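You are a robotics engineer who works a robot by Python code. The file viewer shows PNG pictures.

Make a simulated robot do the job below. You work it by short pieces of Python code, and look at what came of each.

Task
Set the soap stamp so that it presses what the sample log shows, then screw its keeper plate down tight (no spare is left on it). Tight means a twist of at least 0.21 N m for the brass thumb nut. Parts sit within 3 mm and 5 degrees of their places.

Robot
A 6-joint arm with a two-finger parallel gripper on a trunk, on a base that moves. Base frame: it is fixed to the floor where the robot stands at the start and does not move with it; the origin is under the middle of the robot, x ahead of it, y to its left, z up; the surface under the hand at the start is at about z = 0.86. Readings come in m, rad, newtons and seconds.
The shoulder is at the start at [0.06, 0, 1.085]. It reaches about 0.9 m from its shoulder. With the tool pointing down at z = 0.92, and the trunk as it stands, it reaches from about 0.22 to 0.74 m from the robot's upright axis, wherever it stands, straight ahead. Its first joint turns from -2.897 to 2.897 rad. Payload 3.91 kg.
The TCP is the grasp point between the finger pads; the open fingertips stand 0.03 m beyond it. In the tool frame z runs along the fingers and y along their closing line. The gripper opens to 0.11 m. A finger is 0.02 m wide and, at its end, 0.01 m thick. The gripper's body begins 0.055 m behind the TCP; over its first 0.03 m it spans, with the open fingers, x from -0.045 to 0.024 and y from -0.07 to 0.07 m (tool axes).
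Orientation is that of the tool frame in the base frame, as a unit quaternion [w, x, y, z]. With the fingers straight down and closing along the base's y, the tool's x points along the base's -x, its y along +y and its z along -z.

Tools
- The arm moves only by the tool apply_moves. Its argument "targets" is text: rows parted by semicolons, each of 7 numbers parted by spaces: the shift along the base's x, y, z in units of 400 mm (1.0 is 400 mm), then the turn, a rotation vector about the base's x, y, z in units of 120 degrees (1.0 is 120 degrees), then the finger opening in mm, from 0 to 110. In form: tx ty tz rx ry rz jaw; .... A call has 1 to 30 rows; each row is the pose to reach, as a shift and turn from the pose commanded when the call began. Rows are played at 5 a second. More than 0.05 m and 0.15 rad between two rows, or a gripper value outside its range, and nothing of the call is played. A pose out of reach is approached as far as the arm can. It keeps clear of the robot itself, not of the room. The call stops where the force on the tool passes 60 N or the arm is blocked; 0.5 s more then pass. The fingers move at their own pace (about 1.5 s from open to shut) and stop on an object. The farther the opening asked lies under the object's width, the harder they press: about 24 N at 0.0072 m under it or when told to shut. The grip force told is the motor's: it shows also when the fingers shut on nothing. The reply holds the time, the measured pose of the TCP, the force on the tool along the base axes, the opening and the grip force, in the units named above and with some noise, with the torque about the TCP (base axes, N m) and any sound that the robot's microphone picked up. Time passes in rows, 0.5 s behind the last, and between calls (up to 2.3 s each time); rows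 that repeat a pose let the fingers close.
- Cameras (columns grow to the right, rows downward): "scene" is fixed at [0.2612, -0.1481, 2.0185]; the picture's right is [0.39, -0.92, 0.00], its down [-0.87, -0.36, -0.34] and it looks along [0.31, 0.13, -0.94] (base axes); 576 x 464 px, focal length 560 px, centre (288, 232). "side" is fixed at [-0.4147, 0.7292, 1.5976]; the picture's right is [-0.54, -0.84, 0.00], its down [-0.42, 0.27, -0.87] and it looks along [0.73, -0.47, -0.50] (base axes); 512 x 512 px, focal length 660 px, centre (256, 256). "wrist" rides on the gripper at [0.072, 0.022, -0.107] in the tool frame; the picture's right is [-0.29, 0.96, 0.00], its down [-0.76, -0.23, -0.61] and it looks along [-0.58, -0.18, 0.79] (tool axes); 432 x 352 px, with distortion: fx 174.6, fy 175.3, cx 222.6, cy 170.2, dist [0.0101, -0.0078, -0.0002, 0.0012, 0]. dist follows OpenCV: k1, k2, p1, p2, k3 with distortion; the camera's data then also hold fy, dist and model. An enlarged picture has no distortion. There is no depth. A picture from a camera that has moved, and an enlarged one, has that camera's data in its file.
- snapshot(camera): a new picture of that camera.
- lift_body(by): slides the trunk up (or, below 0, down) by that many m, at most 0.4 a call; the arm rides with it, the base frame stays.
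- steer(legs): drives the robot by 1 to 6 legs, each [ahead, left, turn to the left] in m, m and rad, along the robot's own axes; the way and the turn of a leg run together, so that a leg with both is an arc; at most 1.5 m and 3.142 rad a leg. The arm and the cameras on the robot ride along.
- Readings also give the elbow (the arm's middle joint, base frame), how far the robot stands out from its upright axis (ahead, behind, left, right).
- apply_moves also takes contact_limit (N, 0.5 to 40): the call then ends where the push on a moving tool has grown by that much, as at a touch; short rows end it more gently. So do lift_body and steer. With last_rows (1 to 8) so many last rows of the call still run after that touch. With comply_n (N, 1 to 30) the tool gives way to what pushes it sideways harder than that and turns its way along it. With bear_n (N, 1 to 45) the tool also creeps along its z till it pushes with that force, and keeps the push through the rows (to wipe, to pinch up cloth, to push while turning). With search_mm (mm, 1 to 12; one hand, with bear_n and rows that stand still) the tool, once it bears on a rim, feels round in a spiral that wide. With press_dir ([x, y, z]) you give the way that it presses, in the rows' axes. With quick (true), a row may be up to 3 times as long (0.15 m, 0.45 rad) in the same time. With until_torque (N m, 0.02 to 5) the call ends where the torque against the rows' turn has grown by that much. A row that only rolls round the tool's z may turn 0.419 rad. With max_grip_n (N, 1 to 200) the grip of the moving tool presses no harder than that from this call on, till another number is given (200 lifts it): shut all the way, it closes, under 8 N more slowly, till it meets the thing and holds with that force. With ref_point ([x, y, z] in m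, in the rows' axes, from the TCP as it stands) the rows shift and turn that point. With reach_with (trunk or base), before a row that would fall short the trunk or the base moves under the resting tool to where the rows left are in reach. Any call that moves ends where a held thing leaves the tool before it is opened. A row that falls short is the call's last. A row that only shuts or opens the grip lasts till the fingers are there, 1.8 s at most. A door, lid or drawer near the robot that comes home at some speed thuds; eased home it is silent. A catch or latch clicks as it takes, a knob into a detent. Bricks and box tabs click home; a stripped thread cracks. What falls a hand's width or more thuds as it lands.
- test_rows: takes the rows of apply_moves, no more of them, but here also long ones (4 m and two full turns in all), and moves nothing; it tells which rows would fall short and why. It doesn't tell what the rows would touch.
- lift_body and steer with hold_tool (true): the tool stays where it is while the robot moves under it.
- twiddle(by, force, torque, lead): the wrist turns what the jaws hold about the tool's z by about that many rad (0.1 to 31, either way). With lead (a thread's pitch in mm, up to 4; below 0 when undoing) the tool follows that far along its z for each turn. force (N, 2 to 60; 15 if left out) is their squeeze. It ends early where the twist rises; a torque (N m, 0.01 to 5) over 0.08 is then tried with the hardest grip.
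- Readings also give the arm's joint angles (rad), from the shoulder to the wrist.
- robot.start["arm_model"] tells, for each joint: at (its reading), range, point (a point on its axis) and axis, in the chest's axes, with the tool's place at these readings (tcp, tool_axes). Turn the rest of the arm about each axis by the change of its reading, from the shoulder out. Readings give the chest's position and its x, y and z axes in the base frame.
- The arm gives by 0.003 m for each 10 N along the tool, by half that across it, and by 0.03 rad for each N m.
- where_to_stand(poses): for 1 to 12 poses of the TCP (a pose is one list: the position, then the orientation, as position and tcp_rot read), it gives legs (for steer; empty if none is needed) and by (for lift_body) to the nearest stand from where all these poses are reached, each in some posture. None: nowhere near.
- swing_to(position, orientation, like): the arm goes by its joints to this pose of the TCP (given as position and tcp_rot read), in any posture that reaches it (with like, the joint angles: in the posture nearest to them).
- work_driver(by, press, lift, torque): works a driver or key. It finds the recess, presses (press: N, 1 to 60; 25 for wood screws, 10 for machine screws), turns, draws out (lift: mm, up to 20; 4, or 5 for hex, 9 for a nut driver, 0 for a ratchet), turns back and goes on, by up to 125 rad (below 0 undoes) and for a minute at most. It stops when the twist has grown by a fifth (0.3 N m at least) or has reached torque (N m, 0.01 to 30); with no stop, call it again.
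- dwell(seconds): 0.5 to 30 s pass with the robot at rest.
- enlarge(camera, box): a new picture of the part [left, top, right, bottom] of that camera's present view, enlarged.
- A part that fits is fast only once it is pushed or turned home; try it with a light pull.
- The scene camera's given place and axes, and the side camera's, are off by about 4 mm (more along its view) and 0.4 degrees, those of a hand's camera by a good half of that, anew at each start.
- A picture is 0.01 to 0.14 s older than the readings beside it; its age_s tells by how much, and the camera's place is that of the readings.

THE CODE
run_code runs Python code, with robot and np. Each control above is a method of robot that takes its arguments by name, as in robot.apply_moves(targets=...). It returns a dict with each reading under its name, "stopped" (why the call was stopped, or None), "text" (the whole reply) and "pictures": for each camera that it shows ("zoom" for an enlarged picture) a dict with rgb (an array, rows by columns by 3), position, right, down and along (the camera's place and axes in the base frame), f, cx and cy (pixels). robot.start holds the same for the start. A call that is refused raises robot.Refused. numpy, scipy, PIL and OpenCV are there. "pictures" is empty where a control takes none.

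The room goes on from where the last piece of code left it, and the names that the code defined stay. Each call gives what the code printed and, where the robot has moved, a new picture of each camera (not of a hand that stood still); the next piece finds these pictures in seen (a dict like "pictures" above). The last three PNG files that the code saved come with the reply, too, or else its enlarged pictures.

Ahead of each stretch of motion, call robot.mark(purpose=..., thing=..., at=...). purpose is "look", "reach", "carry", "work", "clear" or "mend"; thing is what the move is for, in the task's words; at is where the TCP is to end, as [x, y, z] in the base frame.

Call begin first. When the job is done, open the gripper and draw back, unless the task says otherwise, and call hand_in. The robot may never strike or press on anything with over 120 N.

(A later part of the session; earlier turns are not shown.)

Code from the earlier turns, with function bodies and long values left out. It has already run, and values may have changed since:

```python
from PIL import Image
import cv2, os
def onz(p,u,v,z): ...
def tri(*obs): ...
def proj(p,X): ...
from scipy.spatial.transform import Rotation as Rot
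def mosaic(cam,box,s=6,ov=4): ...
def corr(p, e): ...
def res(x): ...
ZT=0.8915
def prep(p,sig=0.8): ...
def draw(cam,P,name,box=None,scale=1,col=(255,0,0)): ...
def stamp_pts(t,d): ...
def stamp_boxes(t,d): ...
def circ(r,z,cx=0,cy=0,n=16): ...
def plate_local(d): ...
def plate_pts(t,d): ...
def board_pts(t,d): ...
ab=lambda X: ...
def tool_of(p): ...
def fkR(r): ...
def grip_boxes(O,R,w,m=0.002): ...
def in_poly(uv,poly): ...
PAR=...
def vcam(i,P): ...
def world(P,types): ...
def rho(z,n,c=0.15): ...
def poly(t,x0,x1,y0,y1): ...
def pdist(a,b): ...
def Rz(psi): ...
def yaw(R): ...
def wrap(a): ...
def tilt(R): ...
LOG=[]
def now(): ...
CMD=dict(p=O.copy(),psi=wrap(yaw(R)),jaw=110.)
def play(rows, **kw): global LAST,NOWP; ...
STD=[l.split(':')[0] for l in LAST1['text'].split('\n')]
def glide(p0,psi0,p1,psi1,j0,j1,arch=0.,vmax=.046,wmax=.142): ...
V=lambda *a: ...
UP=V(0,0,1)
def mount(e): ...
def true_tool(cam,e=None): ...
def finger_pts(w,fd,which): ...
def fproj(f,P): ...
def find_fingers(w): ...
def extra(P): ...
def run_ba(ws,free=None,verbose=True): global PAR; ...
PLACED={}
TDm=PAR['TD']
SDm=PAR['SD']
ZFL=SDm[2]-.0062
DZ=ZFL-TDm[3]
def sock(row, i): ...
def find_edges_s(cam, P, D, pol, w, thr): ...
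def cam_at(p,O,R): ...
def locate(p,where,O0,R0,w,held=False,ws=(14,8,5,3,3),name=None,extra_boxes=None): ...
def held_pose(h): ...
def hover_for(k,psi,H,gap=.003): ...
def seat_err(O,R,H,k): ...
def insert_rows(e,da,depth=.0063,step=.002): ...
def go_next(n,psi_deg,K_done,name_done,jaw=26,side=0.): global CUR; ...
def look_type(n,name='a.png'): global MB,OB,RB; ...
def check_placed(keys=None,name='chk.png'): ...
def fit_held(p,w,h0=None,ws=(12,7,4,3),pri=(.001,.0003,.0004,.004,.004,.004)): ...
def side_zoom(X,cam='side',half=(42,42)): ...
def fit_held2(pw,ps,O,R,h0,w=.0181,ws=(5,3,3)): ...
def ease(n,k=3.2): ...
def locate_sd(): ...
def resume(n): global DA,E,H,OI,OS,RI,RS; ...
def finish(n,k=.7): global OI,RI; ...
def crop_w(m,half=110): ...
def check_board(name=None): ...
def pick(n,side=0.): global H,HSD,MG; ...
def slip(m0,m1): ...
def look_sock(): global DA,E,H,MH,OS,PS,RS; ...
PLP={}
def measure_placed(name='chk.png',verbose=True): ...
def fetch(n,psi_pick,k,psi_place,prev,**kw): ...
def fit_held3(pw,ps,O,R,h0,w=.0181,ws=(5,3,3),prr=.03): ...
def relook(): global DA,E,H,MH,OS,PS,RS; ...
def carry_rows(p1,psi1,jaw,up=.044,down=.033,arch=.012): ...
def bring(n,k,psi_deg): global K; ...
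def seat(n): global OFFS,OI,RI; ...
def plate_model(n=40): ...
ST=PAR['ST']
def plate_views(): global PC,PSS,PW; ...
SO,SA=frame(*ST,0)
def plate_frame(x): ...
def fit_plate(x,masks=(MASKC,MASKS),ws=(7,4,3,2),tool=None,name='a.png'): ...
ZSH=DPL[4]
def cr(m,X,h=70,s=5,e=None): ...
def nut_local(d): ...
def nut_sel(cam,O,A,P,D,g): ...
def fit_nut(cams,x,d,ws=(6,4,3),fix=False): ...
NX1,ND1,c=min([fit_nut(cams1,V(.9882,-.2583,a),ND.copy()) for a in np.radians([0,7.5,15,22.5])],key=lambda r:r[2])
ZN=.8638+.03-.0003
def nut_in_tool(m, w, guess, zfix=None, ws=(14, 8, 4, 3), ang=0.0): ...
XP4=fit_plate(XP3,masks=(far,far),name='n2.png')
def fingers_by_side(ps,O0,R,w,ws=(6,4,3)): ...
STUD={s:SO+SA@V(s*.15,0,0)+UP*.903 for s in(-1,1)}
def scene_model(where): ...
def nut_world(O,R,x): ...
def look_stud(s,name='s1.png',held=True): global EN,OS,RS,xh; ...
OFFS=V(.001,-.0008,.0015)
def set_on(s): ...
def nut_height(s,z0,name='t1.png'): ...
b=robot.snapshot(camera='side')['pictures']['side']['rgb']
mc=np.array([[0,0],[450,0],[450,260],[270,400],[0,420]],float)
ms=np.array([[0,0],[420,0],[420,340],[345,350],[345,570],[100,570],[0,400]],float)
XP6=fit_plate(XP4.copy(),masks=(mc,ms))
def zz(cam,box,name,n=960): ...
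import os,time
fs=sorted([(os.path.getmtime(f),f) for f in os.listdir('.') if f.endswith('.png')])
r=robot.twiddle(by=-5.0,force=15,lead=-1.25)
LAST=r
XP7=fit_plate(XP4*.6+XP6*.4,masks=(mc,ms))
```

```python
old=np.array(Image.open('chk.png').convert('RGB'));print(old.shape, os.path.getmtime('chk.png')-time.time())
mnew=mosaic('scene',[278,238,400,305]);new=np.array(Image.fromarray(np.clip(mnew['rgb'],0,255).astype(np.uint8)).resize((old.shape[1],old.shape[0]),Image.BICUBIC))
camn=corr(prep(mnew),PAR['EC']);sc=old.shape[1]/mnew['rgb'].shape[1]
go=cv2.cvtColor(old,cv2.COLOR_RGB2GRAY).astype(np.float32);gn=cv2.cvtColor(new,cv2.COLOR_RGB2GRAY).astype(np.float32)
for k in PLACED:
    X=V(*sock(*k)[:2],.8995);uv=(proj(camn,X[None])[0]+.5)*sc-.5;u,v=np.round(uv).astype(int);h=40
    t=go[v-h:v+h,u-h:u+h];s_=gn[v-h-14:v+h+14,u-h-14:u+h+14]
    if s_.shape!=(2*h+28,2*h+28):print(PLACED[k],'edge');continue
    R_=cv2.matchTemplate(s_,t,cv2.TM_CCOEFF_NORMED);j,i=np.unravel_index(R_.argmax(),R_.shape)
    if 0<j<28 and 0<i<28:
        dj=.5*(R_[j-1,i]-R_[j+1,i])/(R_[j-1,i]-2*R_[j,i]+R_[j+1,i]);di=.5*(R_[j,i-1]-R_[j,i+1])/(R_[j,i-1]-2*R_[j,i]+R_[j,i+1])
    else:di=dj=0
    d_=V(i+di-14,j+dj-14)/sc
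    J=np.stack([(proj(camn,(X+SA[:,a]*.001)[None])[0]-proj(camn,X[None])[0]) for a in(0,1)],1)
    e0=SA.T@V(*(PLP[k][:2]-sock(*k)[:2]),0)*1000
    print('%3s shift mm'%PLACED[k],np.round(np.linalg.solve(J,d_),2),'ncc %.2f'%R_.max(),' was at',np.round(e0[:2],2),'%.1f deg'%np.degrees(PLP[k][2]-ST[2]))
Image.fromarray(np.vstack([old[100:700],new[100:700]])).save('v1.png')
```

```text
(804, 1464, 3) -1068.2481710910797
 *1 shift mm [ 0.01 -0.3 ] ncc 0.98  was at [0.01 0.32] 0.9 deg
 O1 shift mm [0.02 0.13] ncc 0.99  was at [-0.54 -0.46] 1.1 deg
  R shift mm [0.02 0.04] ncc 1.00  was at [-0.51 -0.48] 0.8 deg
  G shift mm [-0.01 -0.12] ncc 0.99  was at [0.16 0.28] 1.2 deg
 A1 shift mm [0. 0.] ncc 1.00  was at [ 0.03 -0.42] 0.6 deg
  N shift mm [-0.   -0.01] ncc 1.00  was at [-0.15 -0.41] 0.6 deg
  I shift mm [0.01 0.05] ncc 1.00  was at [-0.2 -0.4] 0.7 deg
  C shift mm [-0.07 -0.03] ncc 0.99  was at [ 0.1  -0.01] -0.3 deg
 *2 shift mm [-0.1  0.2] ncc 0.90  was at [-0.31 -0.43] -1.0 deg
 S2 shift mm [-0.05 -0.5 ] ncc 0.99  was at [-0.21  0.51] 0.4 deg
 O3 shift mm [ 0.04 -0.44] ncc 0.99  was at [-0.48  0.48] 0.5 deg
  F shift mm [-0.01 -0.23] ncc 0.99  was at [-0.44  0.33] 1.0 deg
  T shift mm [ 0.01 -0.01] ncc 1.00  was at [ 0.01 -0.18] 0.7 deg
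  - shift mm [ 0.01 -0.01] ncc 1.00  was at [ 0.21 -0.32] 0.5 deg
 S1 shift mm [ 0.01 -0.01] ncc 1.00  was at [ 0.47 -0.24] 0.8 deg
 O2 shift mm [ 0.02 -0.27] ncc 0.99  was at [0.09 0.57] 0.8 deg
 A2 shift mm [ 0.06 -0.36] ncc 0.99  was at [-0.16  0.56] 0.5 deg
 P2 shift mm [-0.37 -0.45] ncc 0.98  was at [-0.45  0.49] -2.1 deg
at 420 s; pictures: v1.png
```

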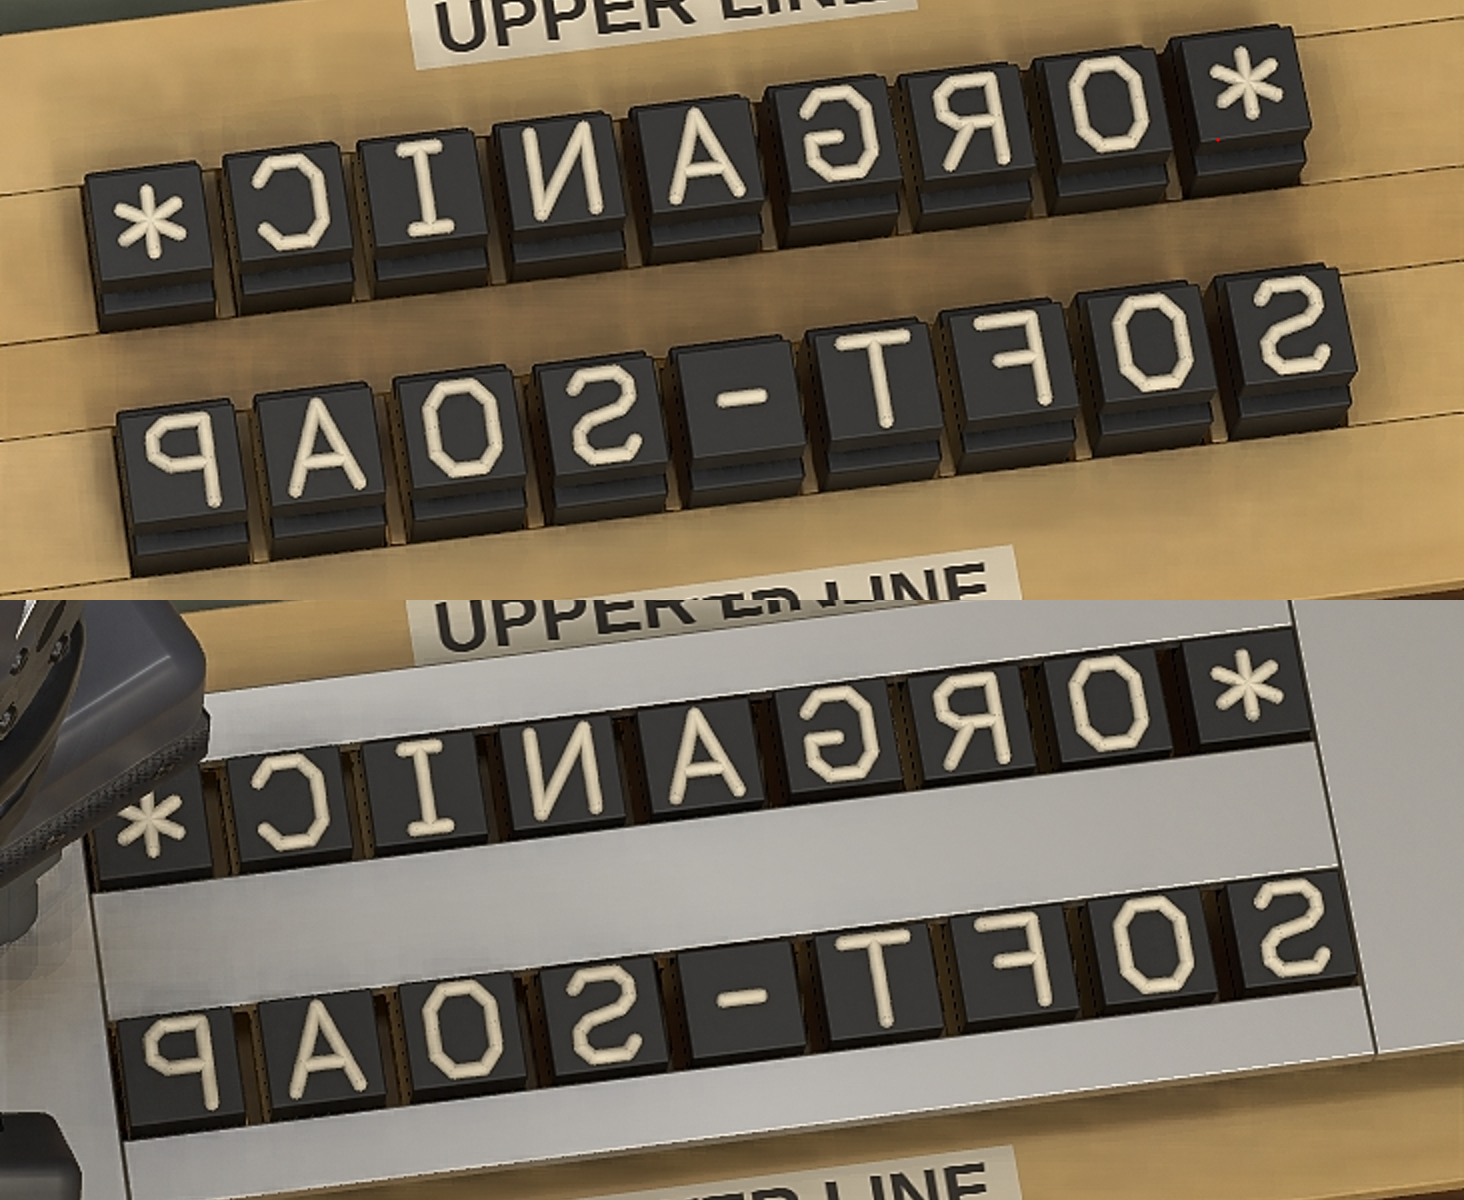

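```python
for L in LOG[-14:]:
    print(np.round(L['cmd']['p'],4),round(np.degrees(L['cmd']['psi']),1),L['cmd']['jaw'],'err',np.round((L['O']-L['cmd']['p'])*1000,1),'tilt',np.round(tilt(L['R'])*1000,1),'yawerr %.2f'%np.degrees(wrap(yaw(L['R'])-L['cmd']['psi'])),L['r']['gripper_width'],L['r']['finger_force'],round(sum(L['r']['joint angles'][i] for i in(1,3,5))-np.pi,3))
pw=robot.snapshot(camera='wrist')['pictures']['wrist'];O,R=tool_of(pw);print(O,np.degrees(yaw(R)),tilt(R)*1000)
print(robot.test_rows(targets='0 0 0 0 0 0 42')['text'])
```

```text
[ 0.54   -0.0679  0.9193] 120.1 5 err [0.8 0.1 1.5] tilt [-1.9  0.5] yawerr -0.19 0.0181 23.3 -0.001
[0.6587 0.2383 0.9357] 140.4 26 err [ 0.3 -1.9 -0.6] tilt [-5.4  1.2] yawerr 0.21 0.0262 0.0 0.0
[0.6585 0.2386 0.9155] 140.4 5 err [-0.1 -0.8  1.6] tilt [-5.6  2.2] yawerr 0.16 0.0181 24.2 0.001
[ 0.5279 -0.0475  0.9299] 120.0 5 err [-0.1 -1.4  0.8] tilt [-1.4 -0.2] yawerr -0.11 0.0181 23.9 -0.002
[ 0.528  -0.0472  0.9192] 120.0 5 err [-0.  -0.3  2.7] tilt [-1.7  1.6] yawerr -0.03 0.0181 24.0 0.001
[0.4666 0.2755 0.9305] 117.2 106 err [-0.6 -0.5  1.2] tilt [-3.8  2.5] yawerr -0.23 0.1062 0.0 0.001
[0.4673 0.2755 0.8964] 117.3 75 err [ 0.5 -1.3  1.7] tilt [-6.4  1.4] yawerr -0.25 0.0897 24.6 0.003
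[ 0.5948 -0.1199  0.933 ] 120.0 75 err [-0.3  1.5  2.2] tilt [-1.3 -2.1] yawerr 0.08 0.0897 24.1 -0.006
[ 0.5946 -0.1204  0.9143] 119.8 75 err [ 1.5 -0.5  1. ] tilt [-1.1  1.3] yawerr -0.11 0.0897 23.8 -0.002
[ 0.5948 -0.1203  0.9107] 120.0 75 err [ 0.4 -1.5  2.4] tilt [2.4 7.3] yawerr -0.32 0.0897 24.3 0.004
[0.3569 0.2305 0.9165] 122.9 42 err [0.4 0.1 1.7] tilt [-2.3 -1.5] yawerr -0.03 0.042 0.1 -0.002
[0.3565 0.2303 0.8922] 122.0 15 err [-0.5 -2.   1. ] tilt [-3.1 -2.6] yawerr -0.06 0.028 23.8 0.0
[0.5201 0.0095 0.9393] 120.0 15 err [-0.7 -0.   2.3] tilt [1.6 2.6] yawerr 0.04 0.0281 23.5 -0.001
[0.5201 0.0099 0.9325] 120.0 15 err [-0.9 -0.7  2.5] tilt [1.8 3.4] yawerr 0.06 0.0271 23.8 0.001
[0.5207 0.0089 0.9299] 56.58849222666097 [ 3.0698 25.2215]
every row is in reach
at 420 s; pictures: scene, wrist, side
```

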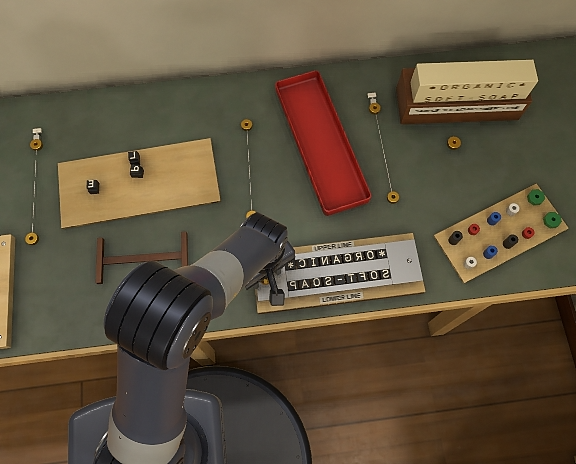

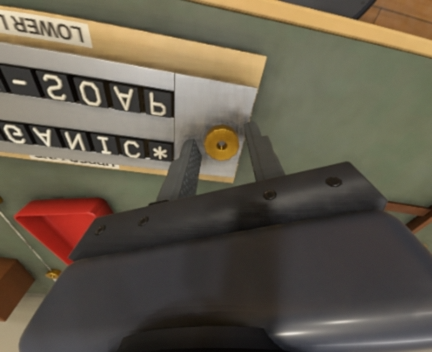

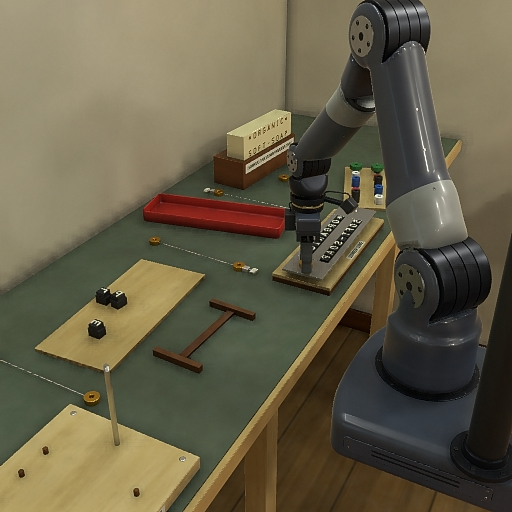

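```python
def TL(t):return Rot.from_rotvec([t[0],t[1],0]).as_matrix()
def play(rows,**kw):
    global LAST,NOWP
    out=[];pp,ps=CMD['p'],CMD['psi'];tl=CMD.get('tl',np.zeros(2));R0=TL(tl)@Rz(CMD['psi']);n=len(rows)
    for i,(p,psi,j) in enumerate(rows):
        assert np.linalg.norm(p-pp)<.0499 and abs(psi-ps)<(.149 if np.linalg.norm(p-pp)>1e-6 else .41),(p,pp,psi,ps)
        pp,ps=p,psi;s=min(1,(i+1)/min(n,7))
        rv=Rot.from_matrix(TL(tl*(1-s))@Rz(psi)@R0.T).as_rotvec() if np.any(tl) else V(0,0,psi-CMD['psi'])
        out.append("%.6f %.6f %.6f %.6f %.6f %.6f %.2f"%(*((p-CMD['p'])/.4),*(rv/np.radians(120)),j))
    r=robot.apply_moves(targets='; '.join(out),**kw);LAST=r
    CMD.update(p=np.array(rows[-1][0],float),psi=rows[-1][1],jaw=rows[-1][2],tl=np.zeros(2))
    pw=r['pictures'].get('wrist') or robot.snapshot(camera='wrist')['pictures']['wrist']
    O,R=tool_of(pw);NOWP=(O,R)
    LOG.append(dict(cmd=dict(CMD),O=O,R=R,r={k:v for k,v in r.items() if k!='pictures'}))
    print('t',r['time_s'],'stop',r['stopped'],'n',len(rows),'| pos',O,'err mm',np.round((O-CMD['p'])*1000,2),'read',np.round((np.array(r['position'])-O)*1000,1),'yaw err',round(np.degrees(wrap(yaw(R)-CMD['psi'])),2),'tilt',np.round(tilt(R)*1000,1),'F',r['wrist_force'],'w',r['gripper_width'],r['finger_force'],'j7',r['joint angles'][-1])
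    ex=[l for l in r['text'].split('\n') if l.split(':')[0] not in STD]
    if ex:print(ex)
    return r
def resync(n=6,off=V(0,-.0005,.0018),nat=V(0,.002)):
    T=[tool_of(robot.snapshot(camera='wrist')['pictures']['wrist']) for _ in range(n)]
    O=np.mean([t[0] for t in T],0);R=Rot.from_matrix([t[1] for t in T]).mean().as_matrix()
    j=LAST['joint angles'];ps=LAST['robot x, y, heading'][2]+j[0]-j[6];ps=ps+wrap(yaw(R)-ps)
    CMD.update(p=O-off,psi=ps,jaw=LAST['gripper_width']*1000,tl=tilt(R)-nat);print('resync',CMD,np.degrees(ps));return O,R
resync()
G=SO+SA@V(.132,0,.9185)-OFFS;p0=CMD['p'].copy();ps0=CMD['psi'];ps1=np.radians(120)
rows=[(p0+UP*.006,ps0,42),(p0+UP*.018,ps0,42)]
top=glide(p0+UP*.018,ps0,G+UP*.022,ps1,42,106,arch=.012)
rows+=[(p,a,106 if i>0 else 42) for i,(p,a,j) in enumerate(top)]+[(G+UP*z,ps1,106) for z in(.012,.004,0)]
for p,a,j in rows:print(np.round(SA.T@(p-SO),4),round(np.degrees(a)),j)
robot.mark(purpose="mend",thing="the keeper plate",at=list(G+OFFS))
r=play(rows)
m=prep(mosaic('wrist',[60,0,380,190]),1.2);_x=XP4;XP4=XP7
OS,RS,Pv=locate(m,'final',CMD['p']+OFFS,Rz(CMD['psi']),LAST['gripper_width']);XP4=_x
print('tool in stamp axes',np.round(SA.T@(OS-SO)*1000,2),'tips',np.round(SA.T@(OS+RS@V(0,0,.022)-SO)*1000,2))
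draw(cam_at(m,OS,RS),Pv,'t1.png',scale=.7);zz('side',[310,160,406,256],'v1.png')
```

```text
resync {'p': array([0.5207, 0.0094, 0.9281]), 'psi': np.float64(0.9876555080944511), 'jaw': 42.2, 'tl': array([0.0031, 0.0232])} 56.58849222666097
[-0.1502  0.      0.9341] 57 42
[-0.1502  0.      0.9461] 57 42
[-0.1373 -0.      0.9508] 60 42
[-0.1115 -0.      0.9534] 65 106
[-0.0792 -0.0001  0.9547] 73 106
[-0.0469 -0.0002  0.9551] 80 106
[-0.0146 -0.0002  0.9547] 87 106
[ 0.0177 -0.0003  0.9536] 94 106
[ 0.0501 -0.0003  0.9519] 102 106
[ 0.0824 -0.0004  0.9493] 109 106
[ 0.1086 -0.0004  0.946 ] 115 106
[ 0.1248 -0.0005  0.9426] 119 106
[ 0.1308 -0.0005  0.939 ] 120 106
[ 0.1308 -0.0005  0.929 ] 120 106
[ 0.1308 -0.0005  0.921 ] 120 106
[ 0.1308 -0.0005  0.917 ] 120 106
t 423.6 stop None n 16 | pos [ 0.6607 -0.2344  0.92  ] err mm [-0.01 -0.21  3.05] read [ 1.2 -0.3 -1.7] yaw err 0.34 tilt [ 1.3 -2.5] F [0.0, -0.2, 0.1] w 0.1054 0.0 j7 -2.599
["joints allow a turn about the tool's z of: [5.585, -0.349]"]
 locate: pts 288/290 med 0.28 px O [ 0.6622 -0.235   0.919 ] O-cmd [ 1.47 -0.77  1.98] yaw-cmd 0.20 tilt [ 5.4 -1. ] sd [0.15 0.1  0.14 2.31 2.66 1.22]
tool in stamp axes [132.21   0.42 918.98] tips [132.12   0.5  896.98]
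at 424 s; pictures: scene, wrist, side, t1.png, v1.png
```

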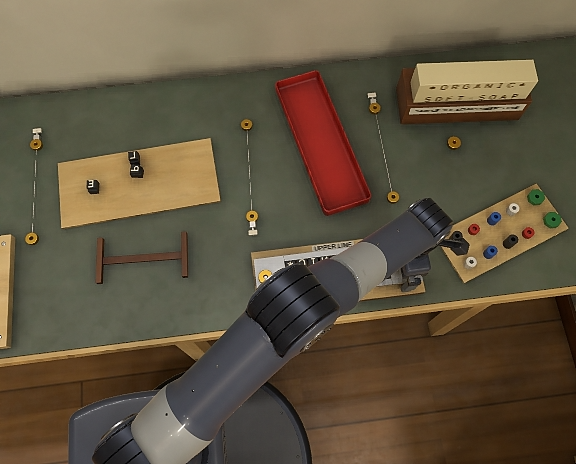

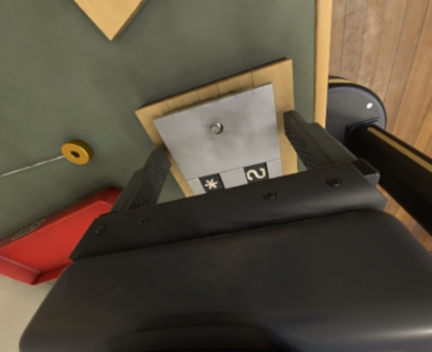

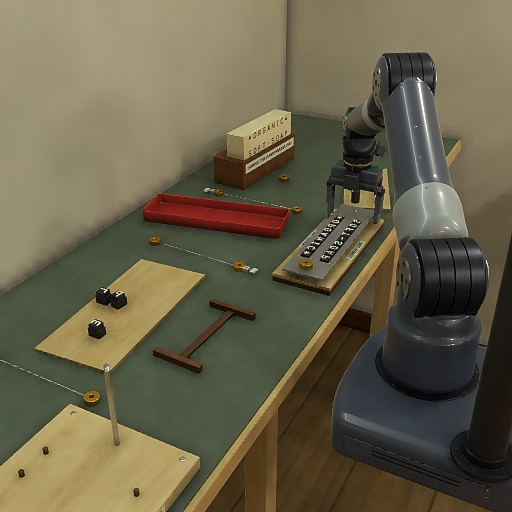

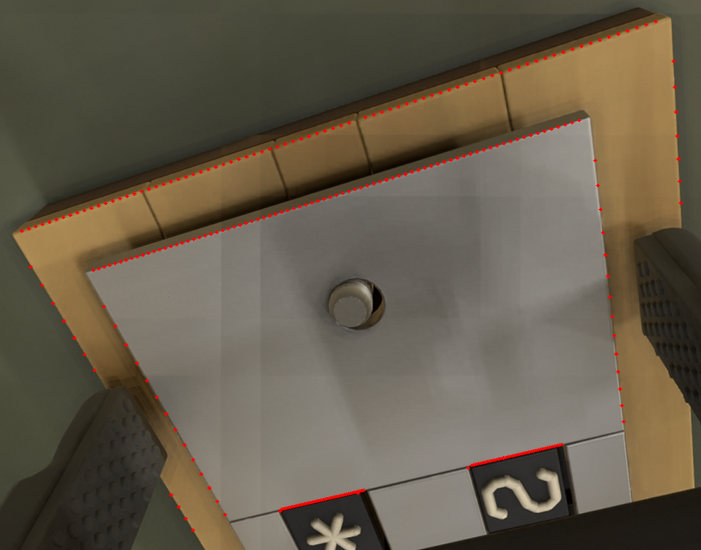

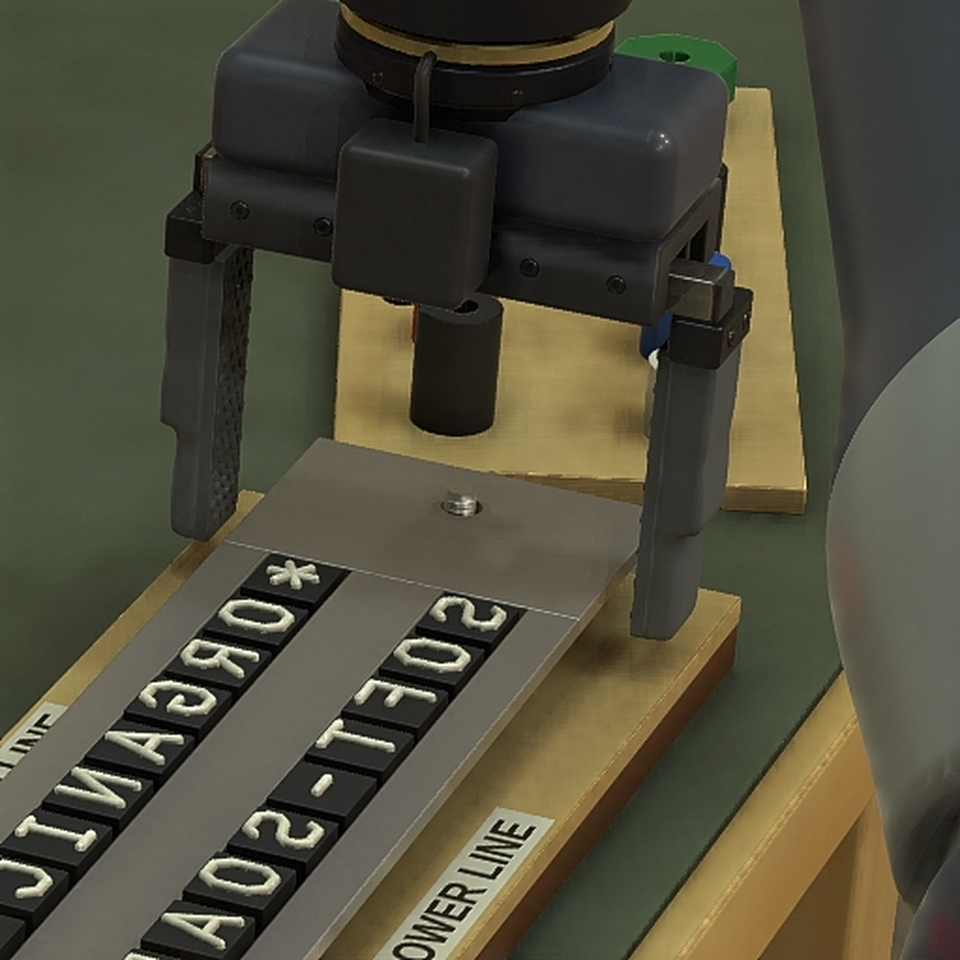

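```python
ms_=mosaic('wrist',[196,108,238,148]);cam=cam_at(prep(ms_),OS,RS)
O,A=plate_frame(XP7);c1=O+circ(.0049,0,.15,n=48)[0]@A.T;c2=STUD[1]+circ(.003,0,n=32)[0];c3=STUD[1]+circ(.004,-.0035,n=40)[0]
a=draw(cam,np.vstack([c1,c2]),None,scale=3);b=draw(cam,c3[:1],None,scale=3);Image.fromarray(np.hstack([a,b])).save('t1.png')
```

```text
Traceback (most recent call last):
  File "code79", line 3, in <module>
    a=draw(cam,np.vstack([c1,c2]),None,scale=3);b=draw(cam,c3[:1],None,scale=3);Image.fromarray(np.hstack([a,b])).save('t1.png')
                                                                                                ~~~~~~~~~^^^^^^^
ValueError: all the input array dimensions except for the concatenation axis must match exactly, but along dimension 0, the array at index 0 has size 390 and the array at index 1 has size 180
at 424 s; pictures: 1616_zoom.png
```

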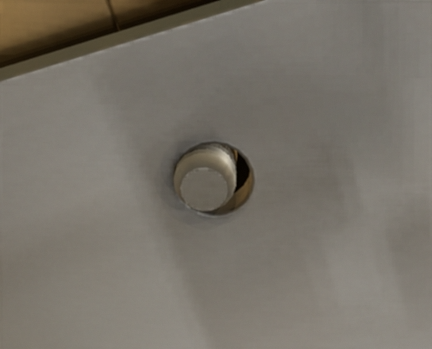

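```python
H_,W_=ms_['rgb'].shape[:2]
a=draw(cam,np.vstack([c1,c2]),None,box=[40,40,W_-40,H_-40],scale=4);b=draw(cam,c3,None,box=[40,40,W_-40,H_-40],scale=4);Image.fromarray(np.hstack([a,b])).save('t1.png')
```

```text
at 424 s; pictures: t1.png
```

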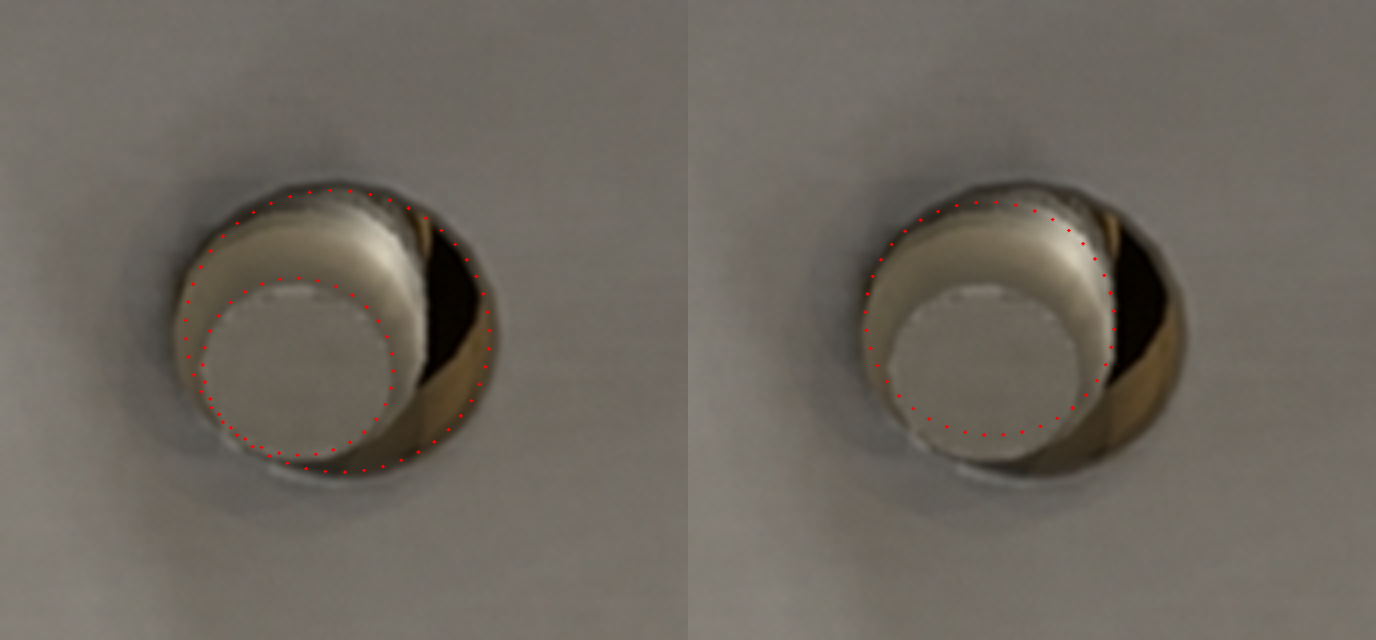

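```python
p=CMD['p']+SA@V(0,-.0004,0);ps=CMD['psi']
robot.mark(purpose="mend",thing="the keeper plate",at=list(p+OFFS-UP*.005))
r=play([(p,ps,90),(p,ps,75)])
q=p+SA@V(.0006,0,0)
r=play([(q-UP*z,ps,75) for z in(0,.0015,.003,.0042,.0052,.006)],contact_limit=5)
if r['stopped']:CMD['p'][2]=(NOWP[0][2]+r['position'][2])/2-.0018
plate_views()
mc2=np.array([[330,0],[1116,0],[1116,546],[0,546],[0,440],[200,400],[200,150]],float)
ms2=np.array([[380,0],[732,0],[732,400],[560,380],[560,200],[440,200],[380,300]],float)
XP8=fit_plate(XP4*.6+XP7*.4,masks=(mc2,ms2));zz('wrist',[130,40,310,200],'v1.png',720)
```

```text
t 424.8 stop None n 2 | pos [ 0.661  -0.2347  0.9202] err mm [ 0.57 -0.33  3.23] read [ 1.1 -0.3 -1.7] yaw err 0.28 tilt [ 1.9 -0.3] F [0.1, 2.2, 0.9] w 0.0897 23.5 j7 -2.597
["joints allow a turn about the tool's z of: [5.585, -0.349]"]
t 426.2 stop stopped in row 4: the force on the tool changed by as much as was asked; the commanded pose now lies on the row's line, as far along as the tool got n 6 | pos [ 0.6628 -0.2357  0.9188] err mm [ 2.13 -0.71  7.85] read [-0.4 -0.5  1.4] yaw err 0.35 tilt [ 1.  -1.7] F [-0.5, -0.7, -0.6] w 0.0897 23.1 j7 -2.599
["joints allow a turn about the tool's z of: [5.585, -0.349]", "stopped in row 4: the force on the tool changed by as much as was asked; the commanded pose now lies on the row's line, as far along as the tool got"]
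 plate in stamp axes: mm [  0.64  -0.43 895.92] mrad [ 0.56 -9.51  0.02] pts [86, 403] med 0.49
  hole -1 [  0.68  -0.43 890.49]
  hole 1 [  0.67  -0.43 893.35]
at 426 s; pictures: scene, wrist, side, a.png, b.png, v1.png
```

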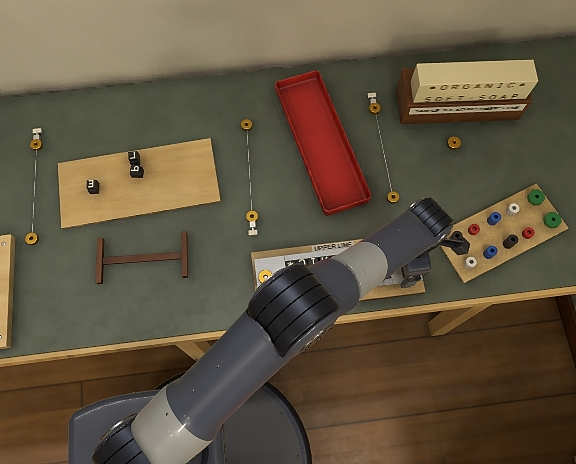

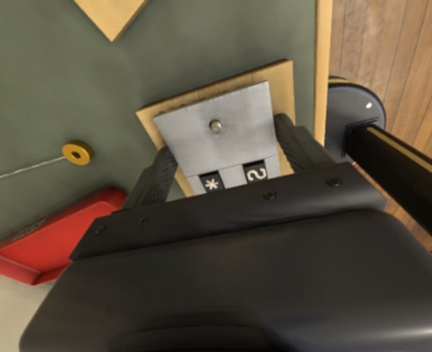

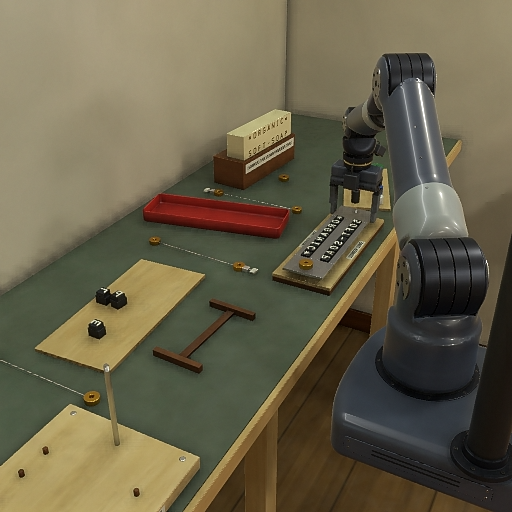

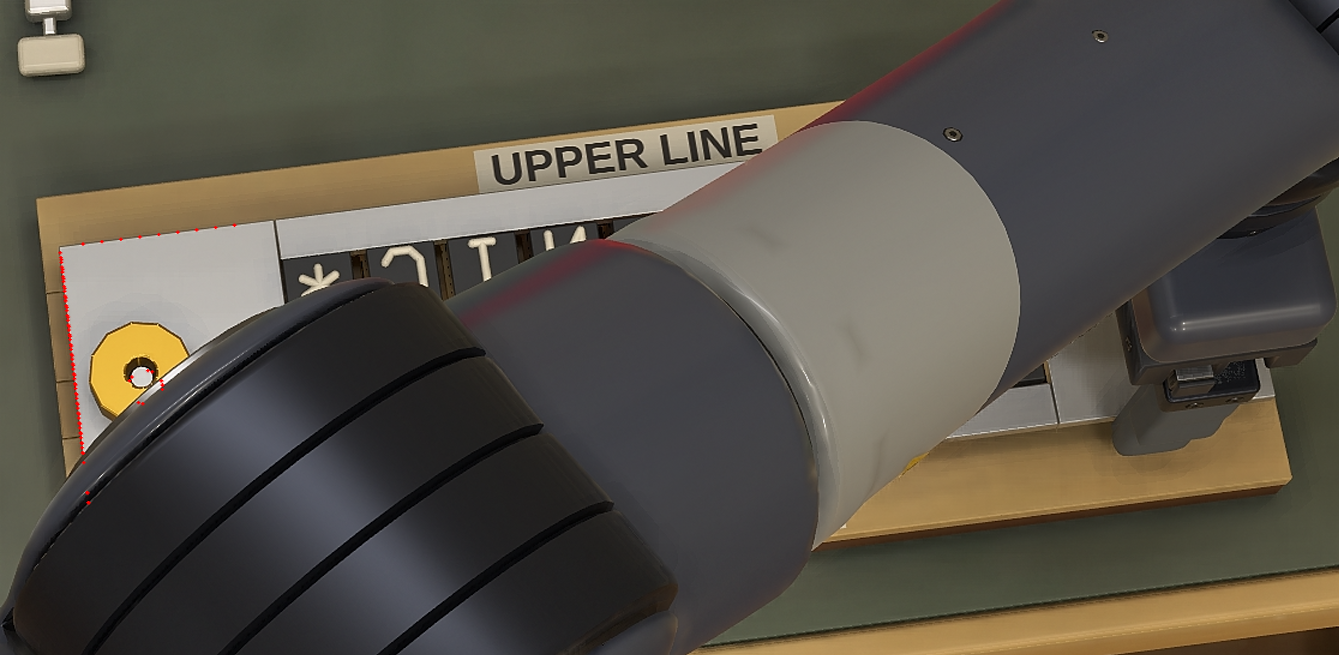

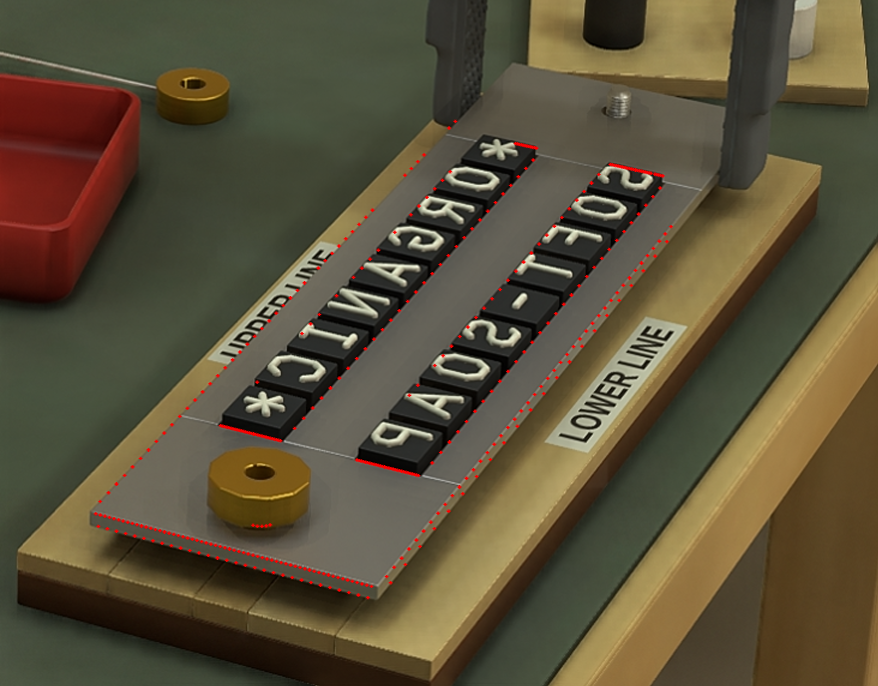

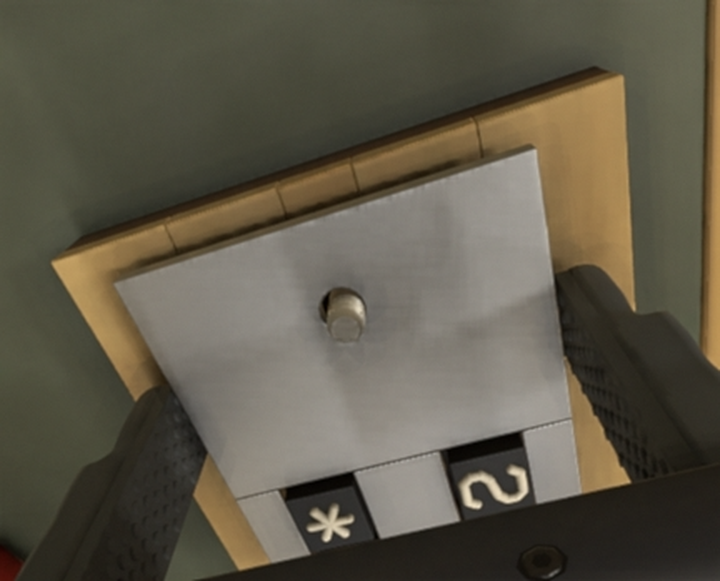

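```python
ms3=np.array([[590,0],[732,0],[732,262],[590,262]],float)
mc3=np.array([[545,90],[850,0],[1116,0],[1116,385],[920,385],[920,340],[800,360],[680,480],[0,546],[0,440],[60,370],[60,260],[300,220]],float)
XP8=fit_plate(XP4.copy(),masks=(mc3,ms3),ws=(5,3,2))
print(XP4,XP8)
```

```text
plate in stamp axes: mm [  0.67   0.2  894.7 ] mrad [ 0.6  -0.91  4.12] pts [77, 484] med 0.42
  hole -1 [  0.67  -0.41 890.56]
  hole 1 [  0.67   0.82 890.84]
[-0.0005 -0.0003  0.8947  0.002  -0.0007 -0.0028] [ 0.0007  0.0002  0.8947  0.0006 -0.0009  0.0041]
at 426 s; pictures: a.png, b.png
```

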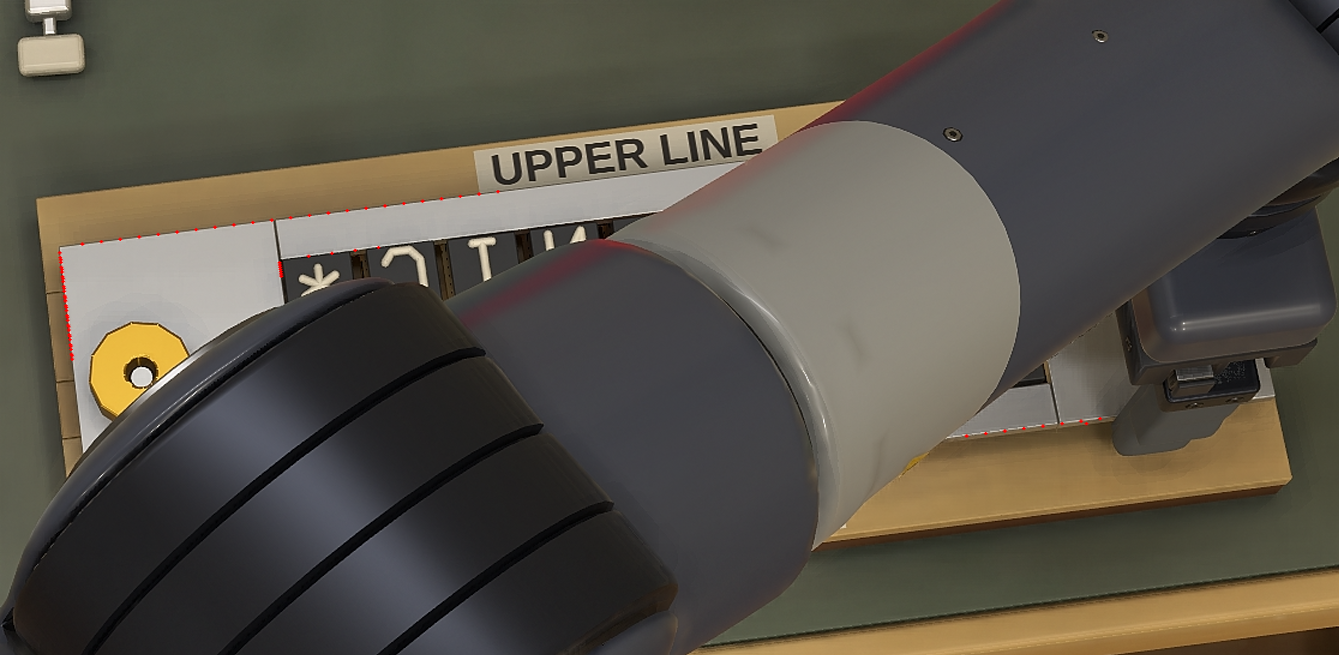

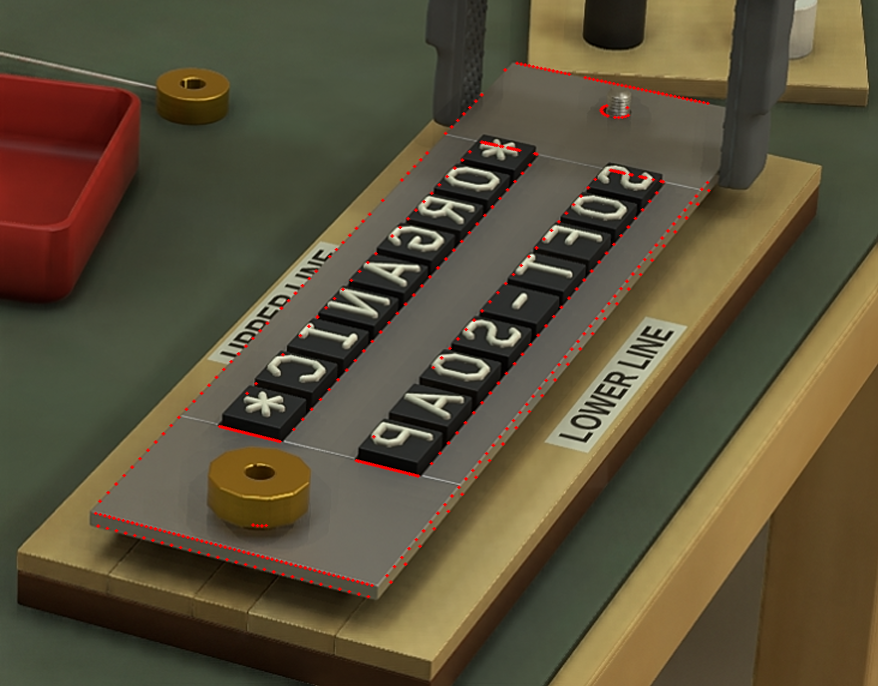

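```python
XP4_old=XP4.copy();XP4=XP8.copy()
LC=mosaic('scene',[390,50,550,160]);LS=mosaic('side',[205,100,315,200])
Image.fromarray(np.clip(LC['rgb'],0,255).astype(np.uint8)).save('v1.png');Image.fromarray(np.clip(LS['rgb'],0,255).astype(np.uint8)).save('v2.png');print(LC['rgb'].shape,LS['rgb'].shape)
```

```text
(660, 960, 3) (600, 660, 3)
at 426 s; pictures: v1.png, v2.png
```

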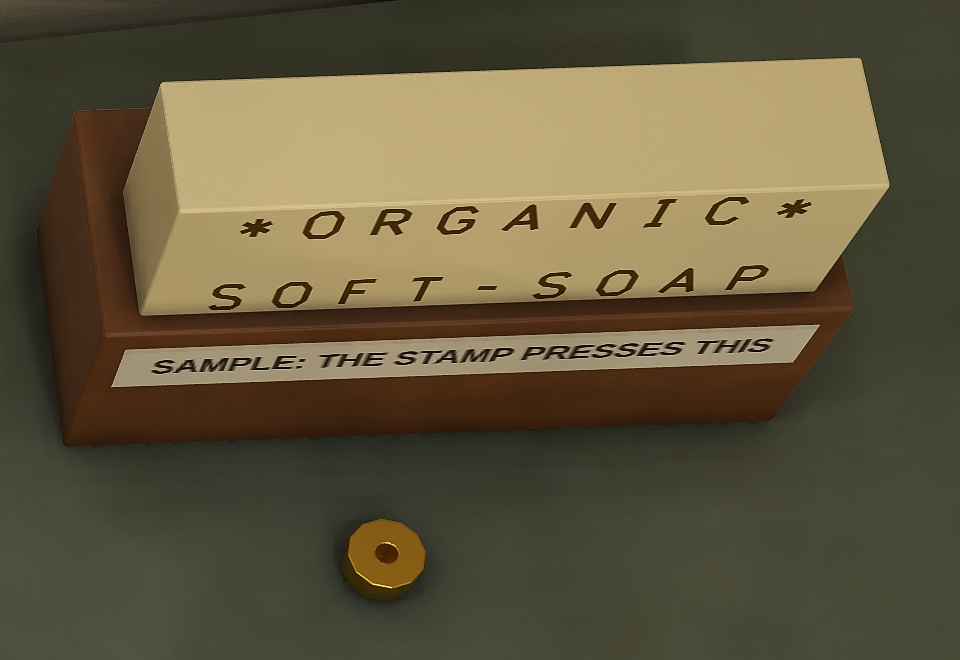

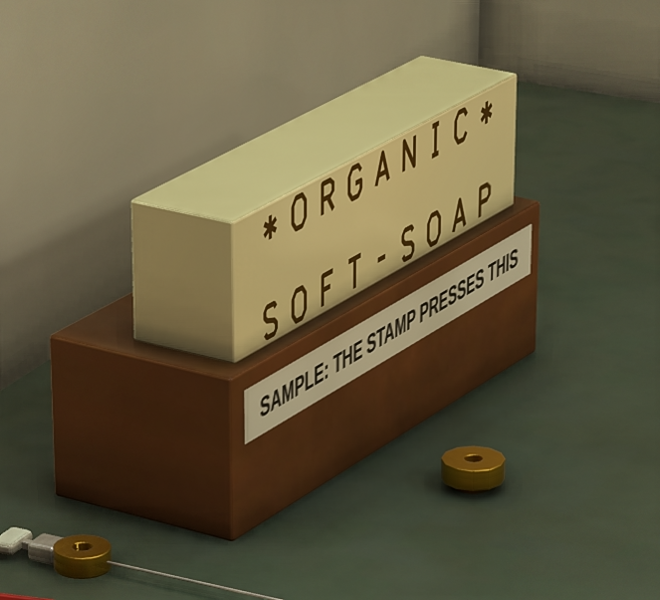

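```python
cC=corr(prep(LC),PAR['EC']);cS=corr(prep(LS),PAR['ES'])
pts={'logTL':((180,211),(233,222)),'logTR':((889,184),(516,74)),'stTL':((106,335),(231,380)),'stTR':((853,308),(540,202)),'stBL':((65,445),(233,540)),'nut':((386,552),(473,458))}
W3={k:tri((cC,*a),(cS,*b)) for k,(a,b) in pts.items()}
for k,v in W3.items():print(k,v)
d=W3['logTR'][0]-W3['logTL'][0];nrm=V(-d[1],d[0],0);nrm/=np.linalg.norm(nrm);print('log normal deg',np.degrees(np.arctan2(nrm[1],nrm[0])))
for k in W3:print(k,'behind nut %.4f'%((W3[k][0]-V(*NX1[:2],0))@nrm))
# bench edge and legs
sc_=robot.snapshot(camera='scene')['pictures']['scene']
e1=onz(sc_,2,356.5,.8604);e2=onz(sc_,574,286,.8604);de=e2-e1;print('edge',e1,e2,np.arctan2(de[0],-de[1]))
print(robot.where_to_stand(poses=[[*NX1[:2],.8935,*np.roll(Rot.from_matrix(Rz(np.radians(40))).as_quat(),1)],[*STUD[1][:2],.93,*np.roll(Rot.from_matrix(Rz(np.radians(40))).as_quat(),1)],[*STUD[-1][:2],.93,*np.roll(Rot.from_matrix(Rz(np.radians(40))).as_quat(),1)]])['text'])
```

```text
logTL (array([ 1.0056, -0.1387,  1.0063]), [0.1, 0.1])
logTR (array([ 1.1129, -0.3656,  1.0061]), [0.3, 0.3])
stTL (array([ 0.9941, -0.1298,  0.9381]), [0.2, 0.2])
stTR (array([ 1.1116, -0.3813,  0.9388]), [0.4, 0.4])
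stBL (array([ 0.9933, -0.1296,  0.8609]), [0.2, 0.2])
nut (array([ 0.9883, -0.258 ,  0.8738]), [0.2, 0.2])
log normal deg 25.297944951795895
logTL behind nut 0.0668
logTR behind nut 0.0668
stTL behind nut 0.0602
stTR behind nut 0.0589
stBL behind nut 0.0595
nut behind nut 0.0001
edge [0.1721 0.4451 0.8604] [ 0.7666 -0.5946  0.8604] 0.5193965424604646
legs: [[0.15, -0.375, 0.0]]
by: -0.2
at 426 s; pictures: scene, wrist, side
```

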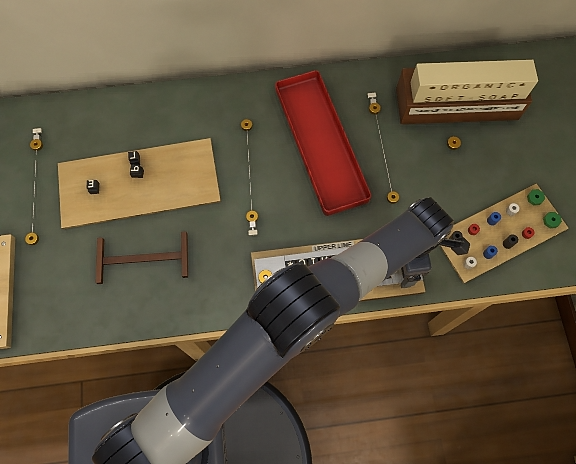

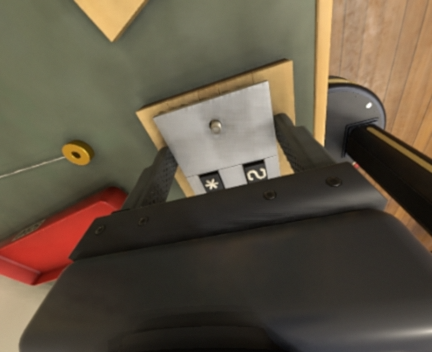

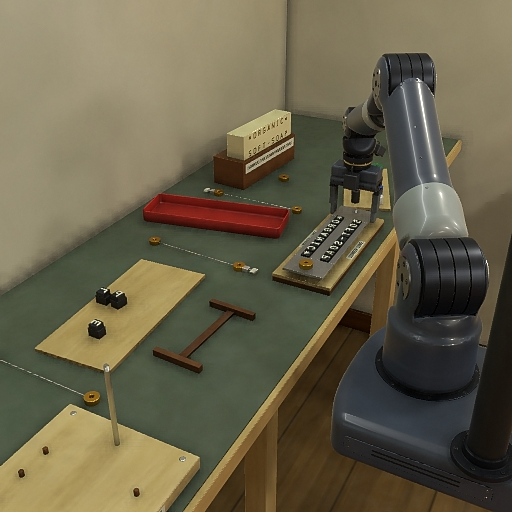

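```python
p=CMD['p'].copy();ps=CMD['psi']
robot.mark(purpose="clear",thing="the keeper plate",at=list(p+OFFS+UP*.045))
r=play([(p,ps,100),(p+UP*.008,ps,100),(p+UP*.03,ps,100),(p+UP*.045,ps,100)])
robot.mark(purpose="reach",thing="the brass thumb nut",at=[float(NX1[0]),float(NX1[1]),float(ZN)])
r=robot.steer(legs=[[0.0,-0.42,0.0]],hold_tool=True);LAST=r;print(r['text'])
print(CMD);old=dict(CMD);resync()
```

```text
t 427.6 stop None n 4 | pos [ 0.6603 -0.2354  0.9649] err mm [-0.42 -0.41  2.22] read [ 0.9  0.2 -0.4] yaw err 0.37 tilt [ 2.1 -0.4] F [-1.2, -0.6, 0.5] w 0.0996 0.0 j7 -2.599
["joints allow a turn about the tool's z of: [5.585, -0.349]"]
time_s: 438.9
position: [0.6613, -0.2312, 0.9649]
tcp_rot: [-0.002, 0.868, -0.496, 0.0]
wrist_force: [-0.5, 0.2, 0.8]
ft_torque: [-0.01, 0.01, -0.03]
gripper_width: 0.0996
finger_force: 0.0
joint angles: [0.328, 0.405, 0.0, 1.962, 0.002, 0.773, -1.909]
elbow: [0.4528, -0.2725, 1.4312]
trunk travel left (down, up): [-0.525, 0.065]
robot x, y, heading: [0.2861, -0.328, 0.523]
stands out: [0.438, 0.296, 0.296, 0.296]
chest position: [0.2851, -0.3253, 1.0843]
chest axes: [[0.8665, 0.4991, -0.0004], [-0.4991, 0.8665, -0.0002], [0.0003, 0.0004, 1.0]]
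stops so far: 1
stopped in leg 1: the robot was blocked (the scanner: something stands in the base's way); the commanded pose is now the measured one
{'p': array([ 0.6607, -0.2349,  0.9627]), 'psi': np.float64(2.0943951023931953), 'jaw': 100, 'tl': array([0., 0.])}
resync {'p': array([ 0.6601, -0.2309,  0.9632]), 'psi': np.float64(2.1034854042927), 'jaw': 99.6, 'tl': array([ 0.0012, -0.0031])} 120.52083593334136
at 439 s; pictures: scene, wrist, side
```

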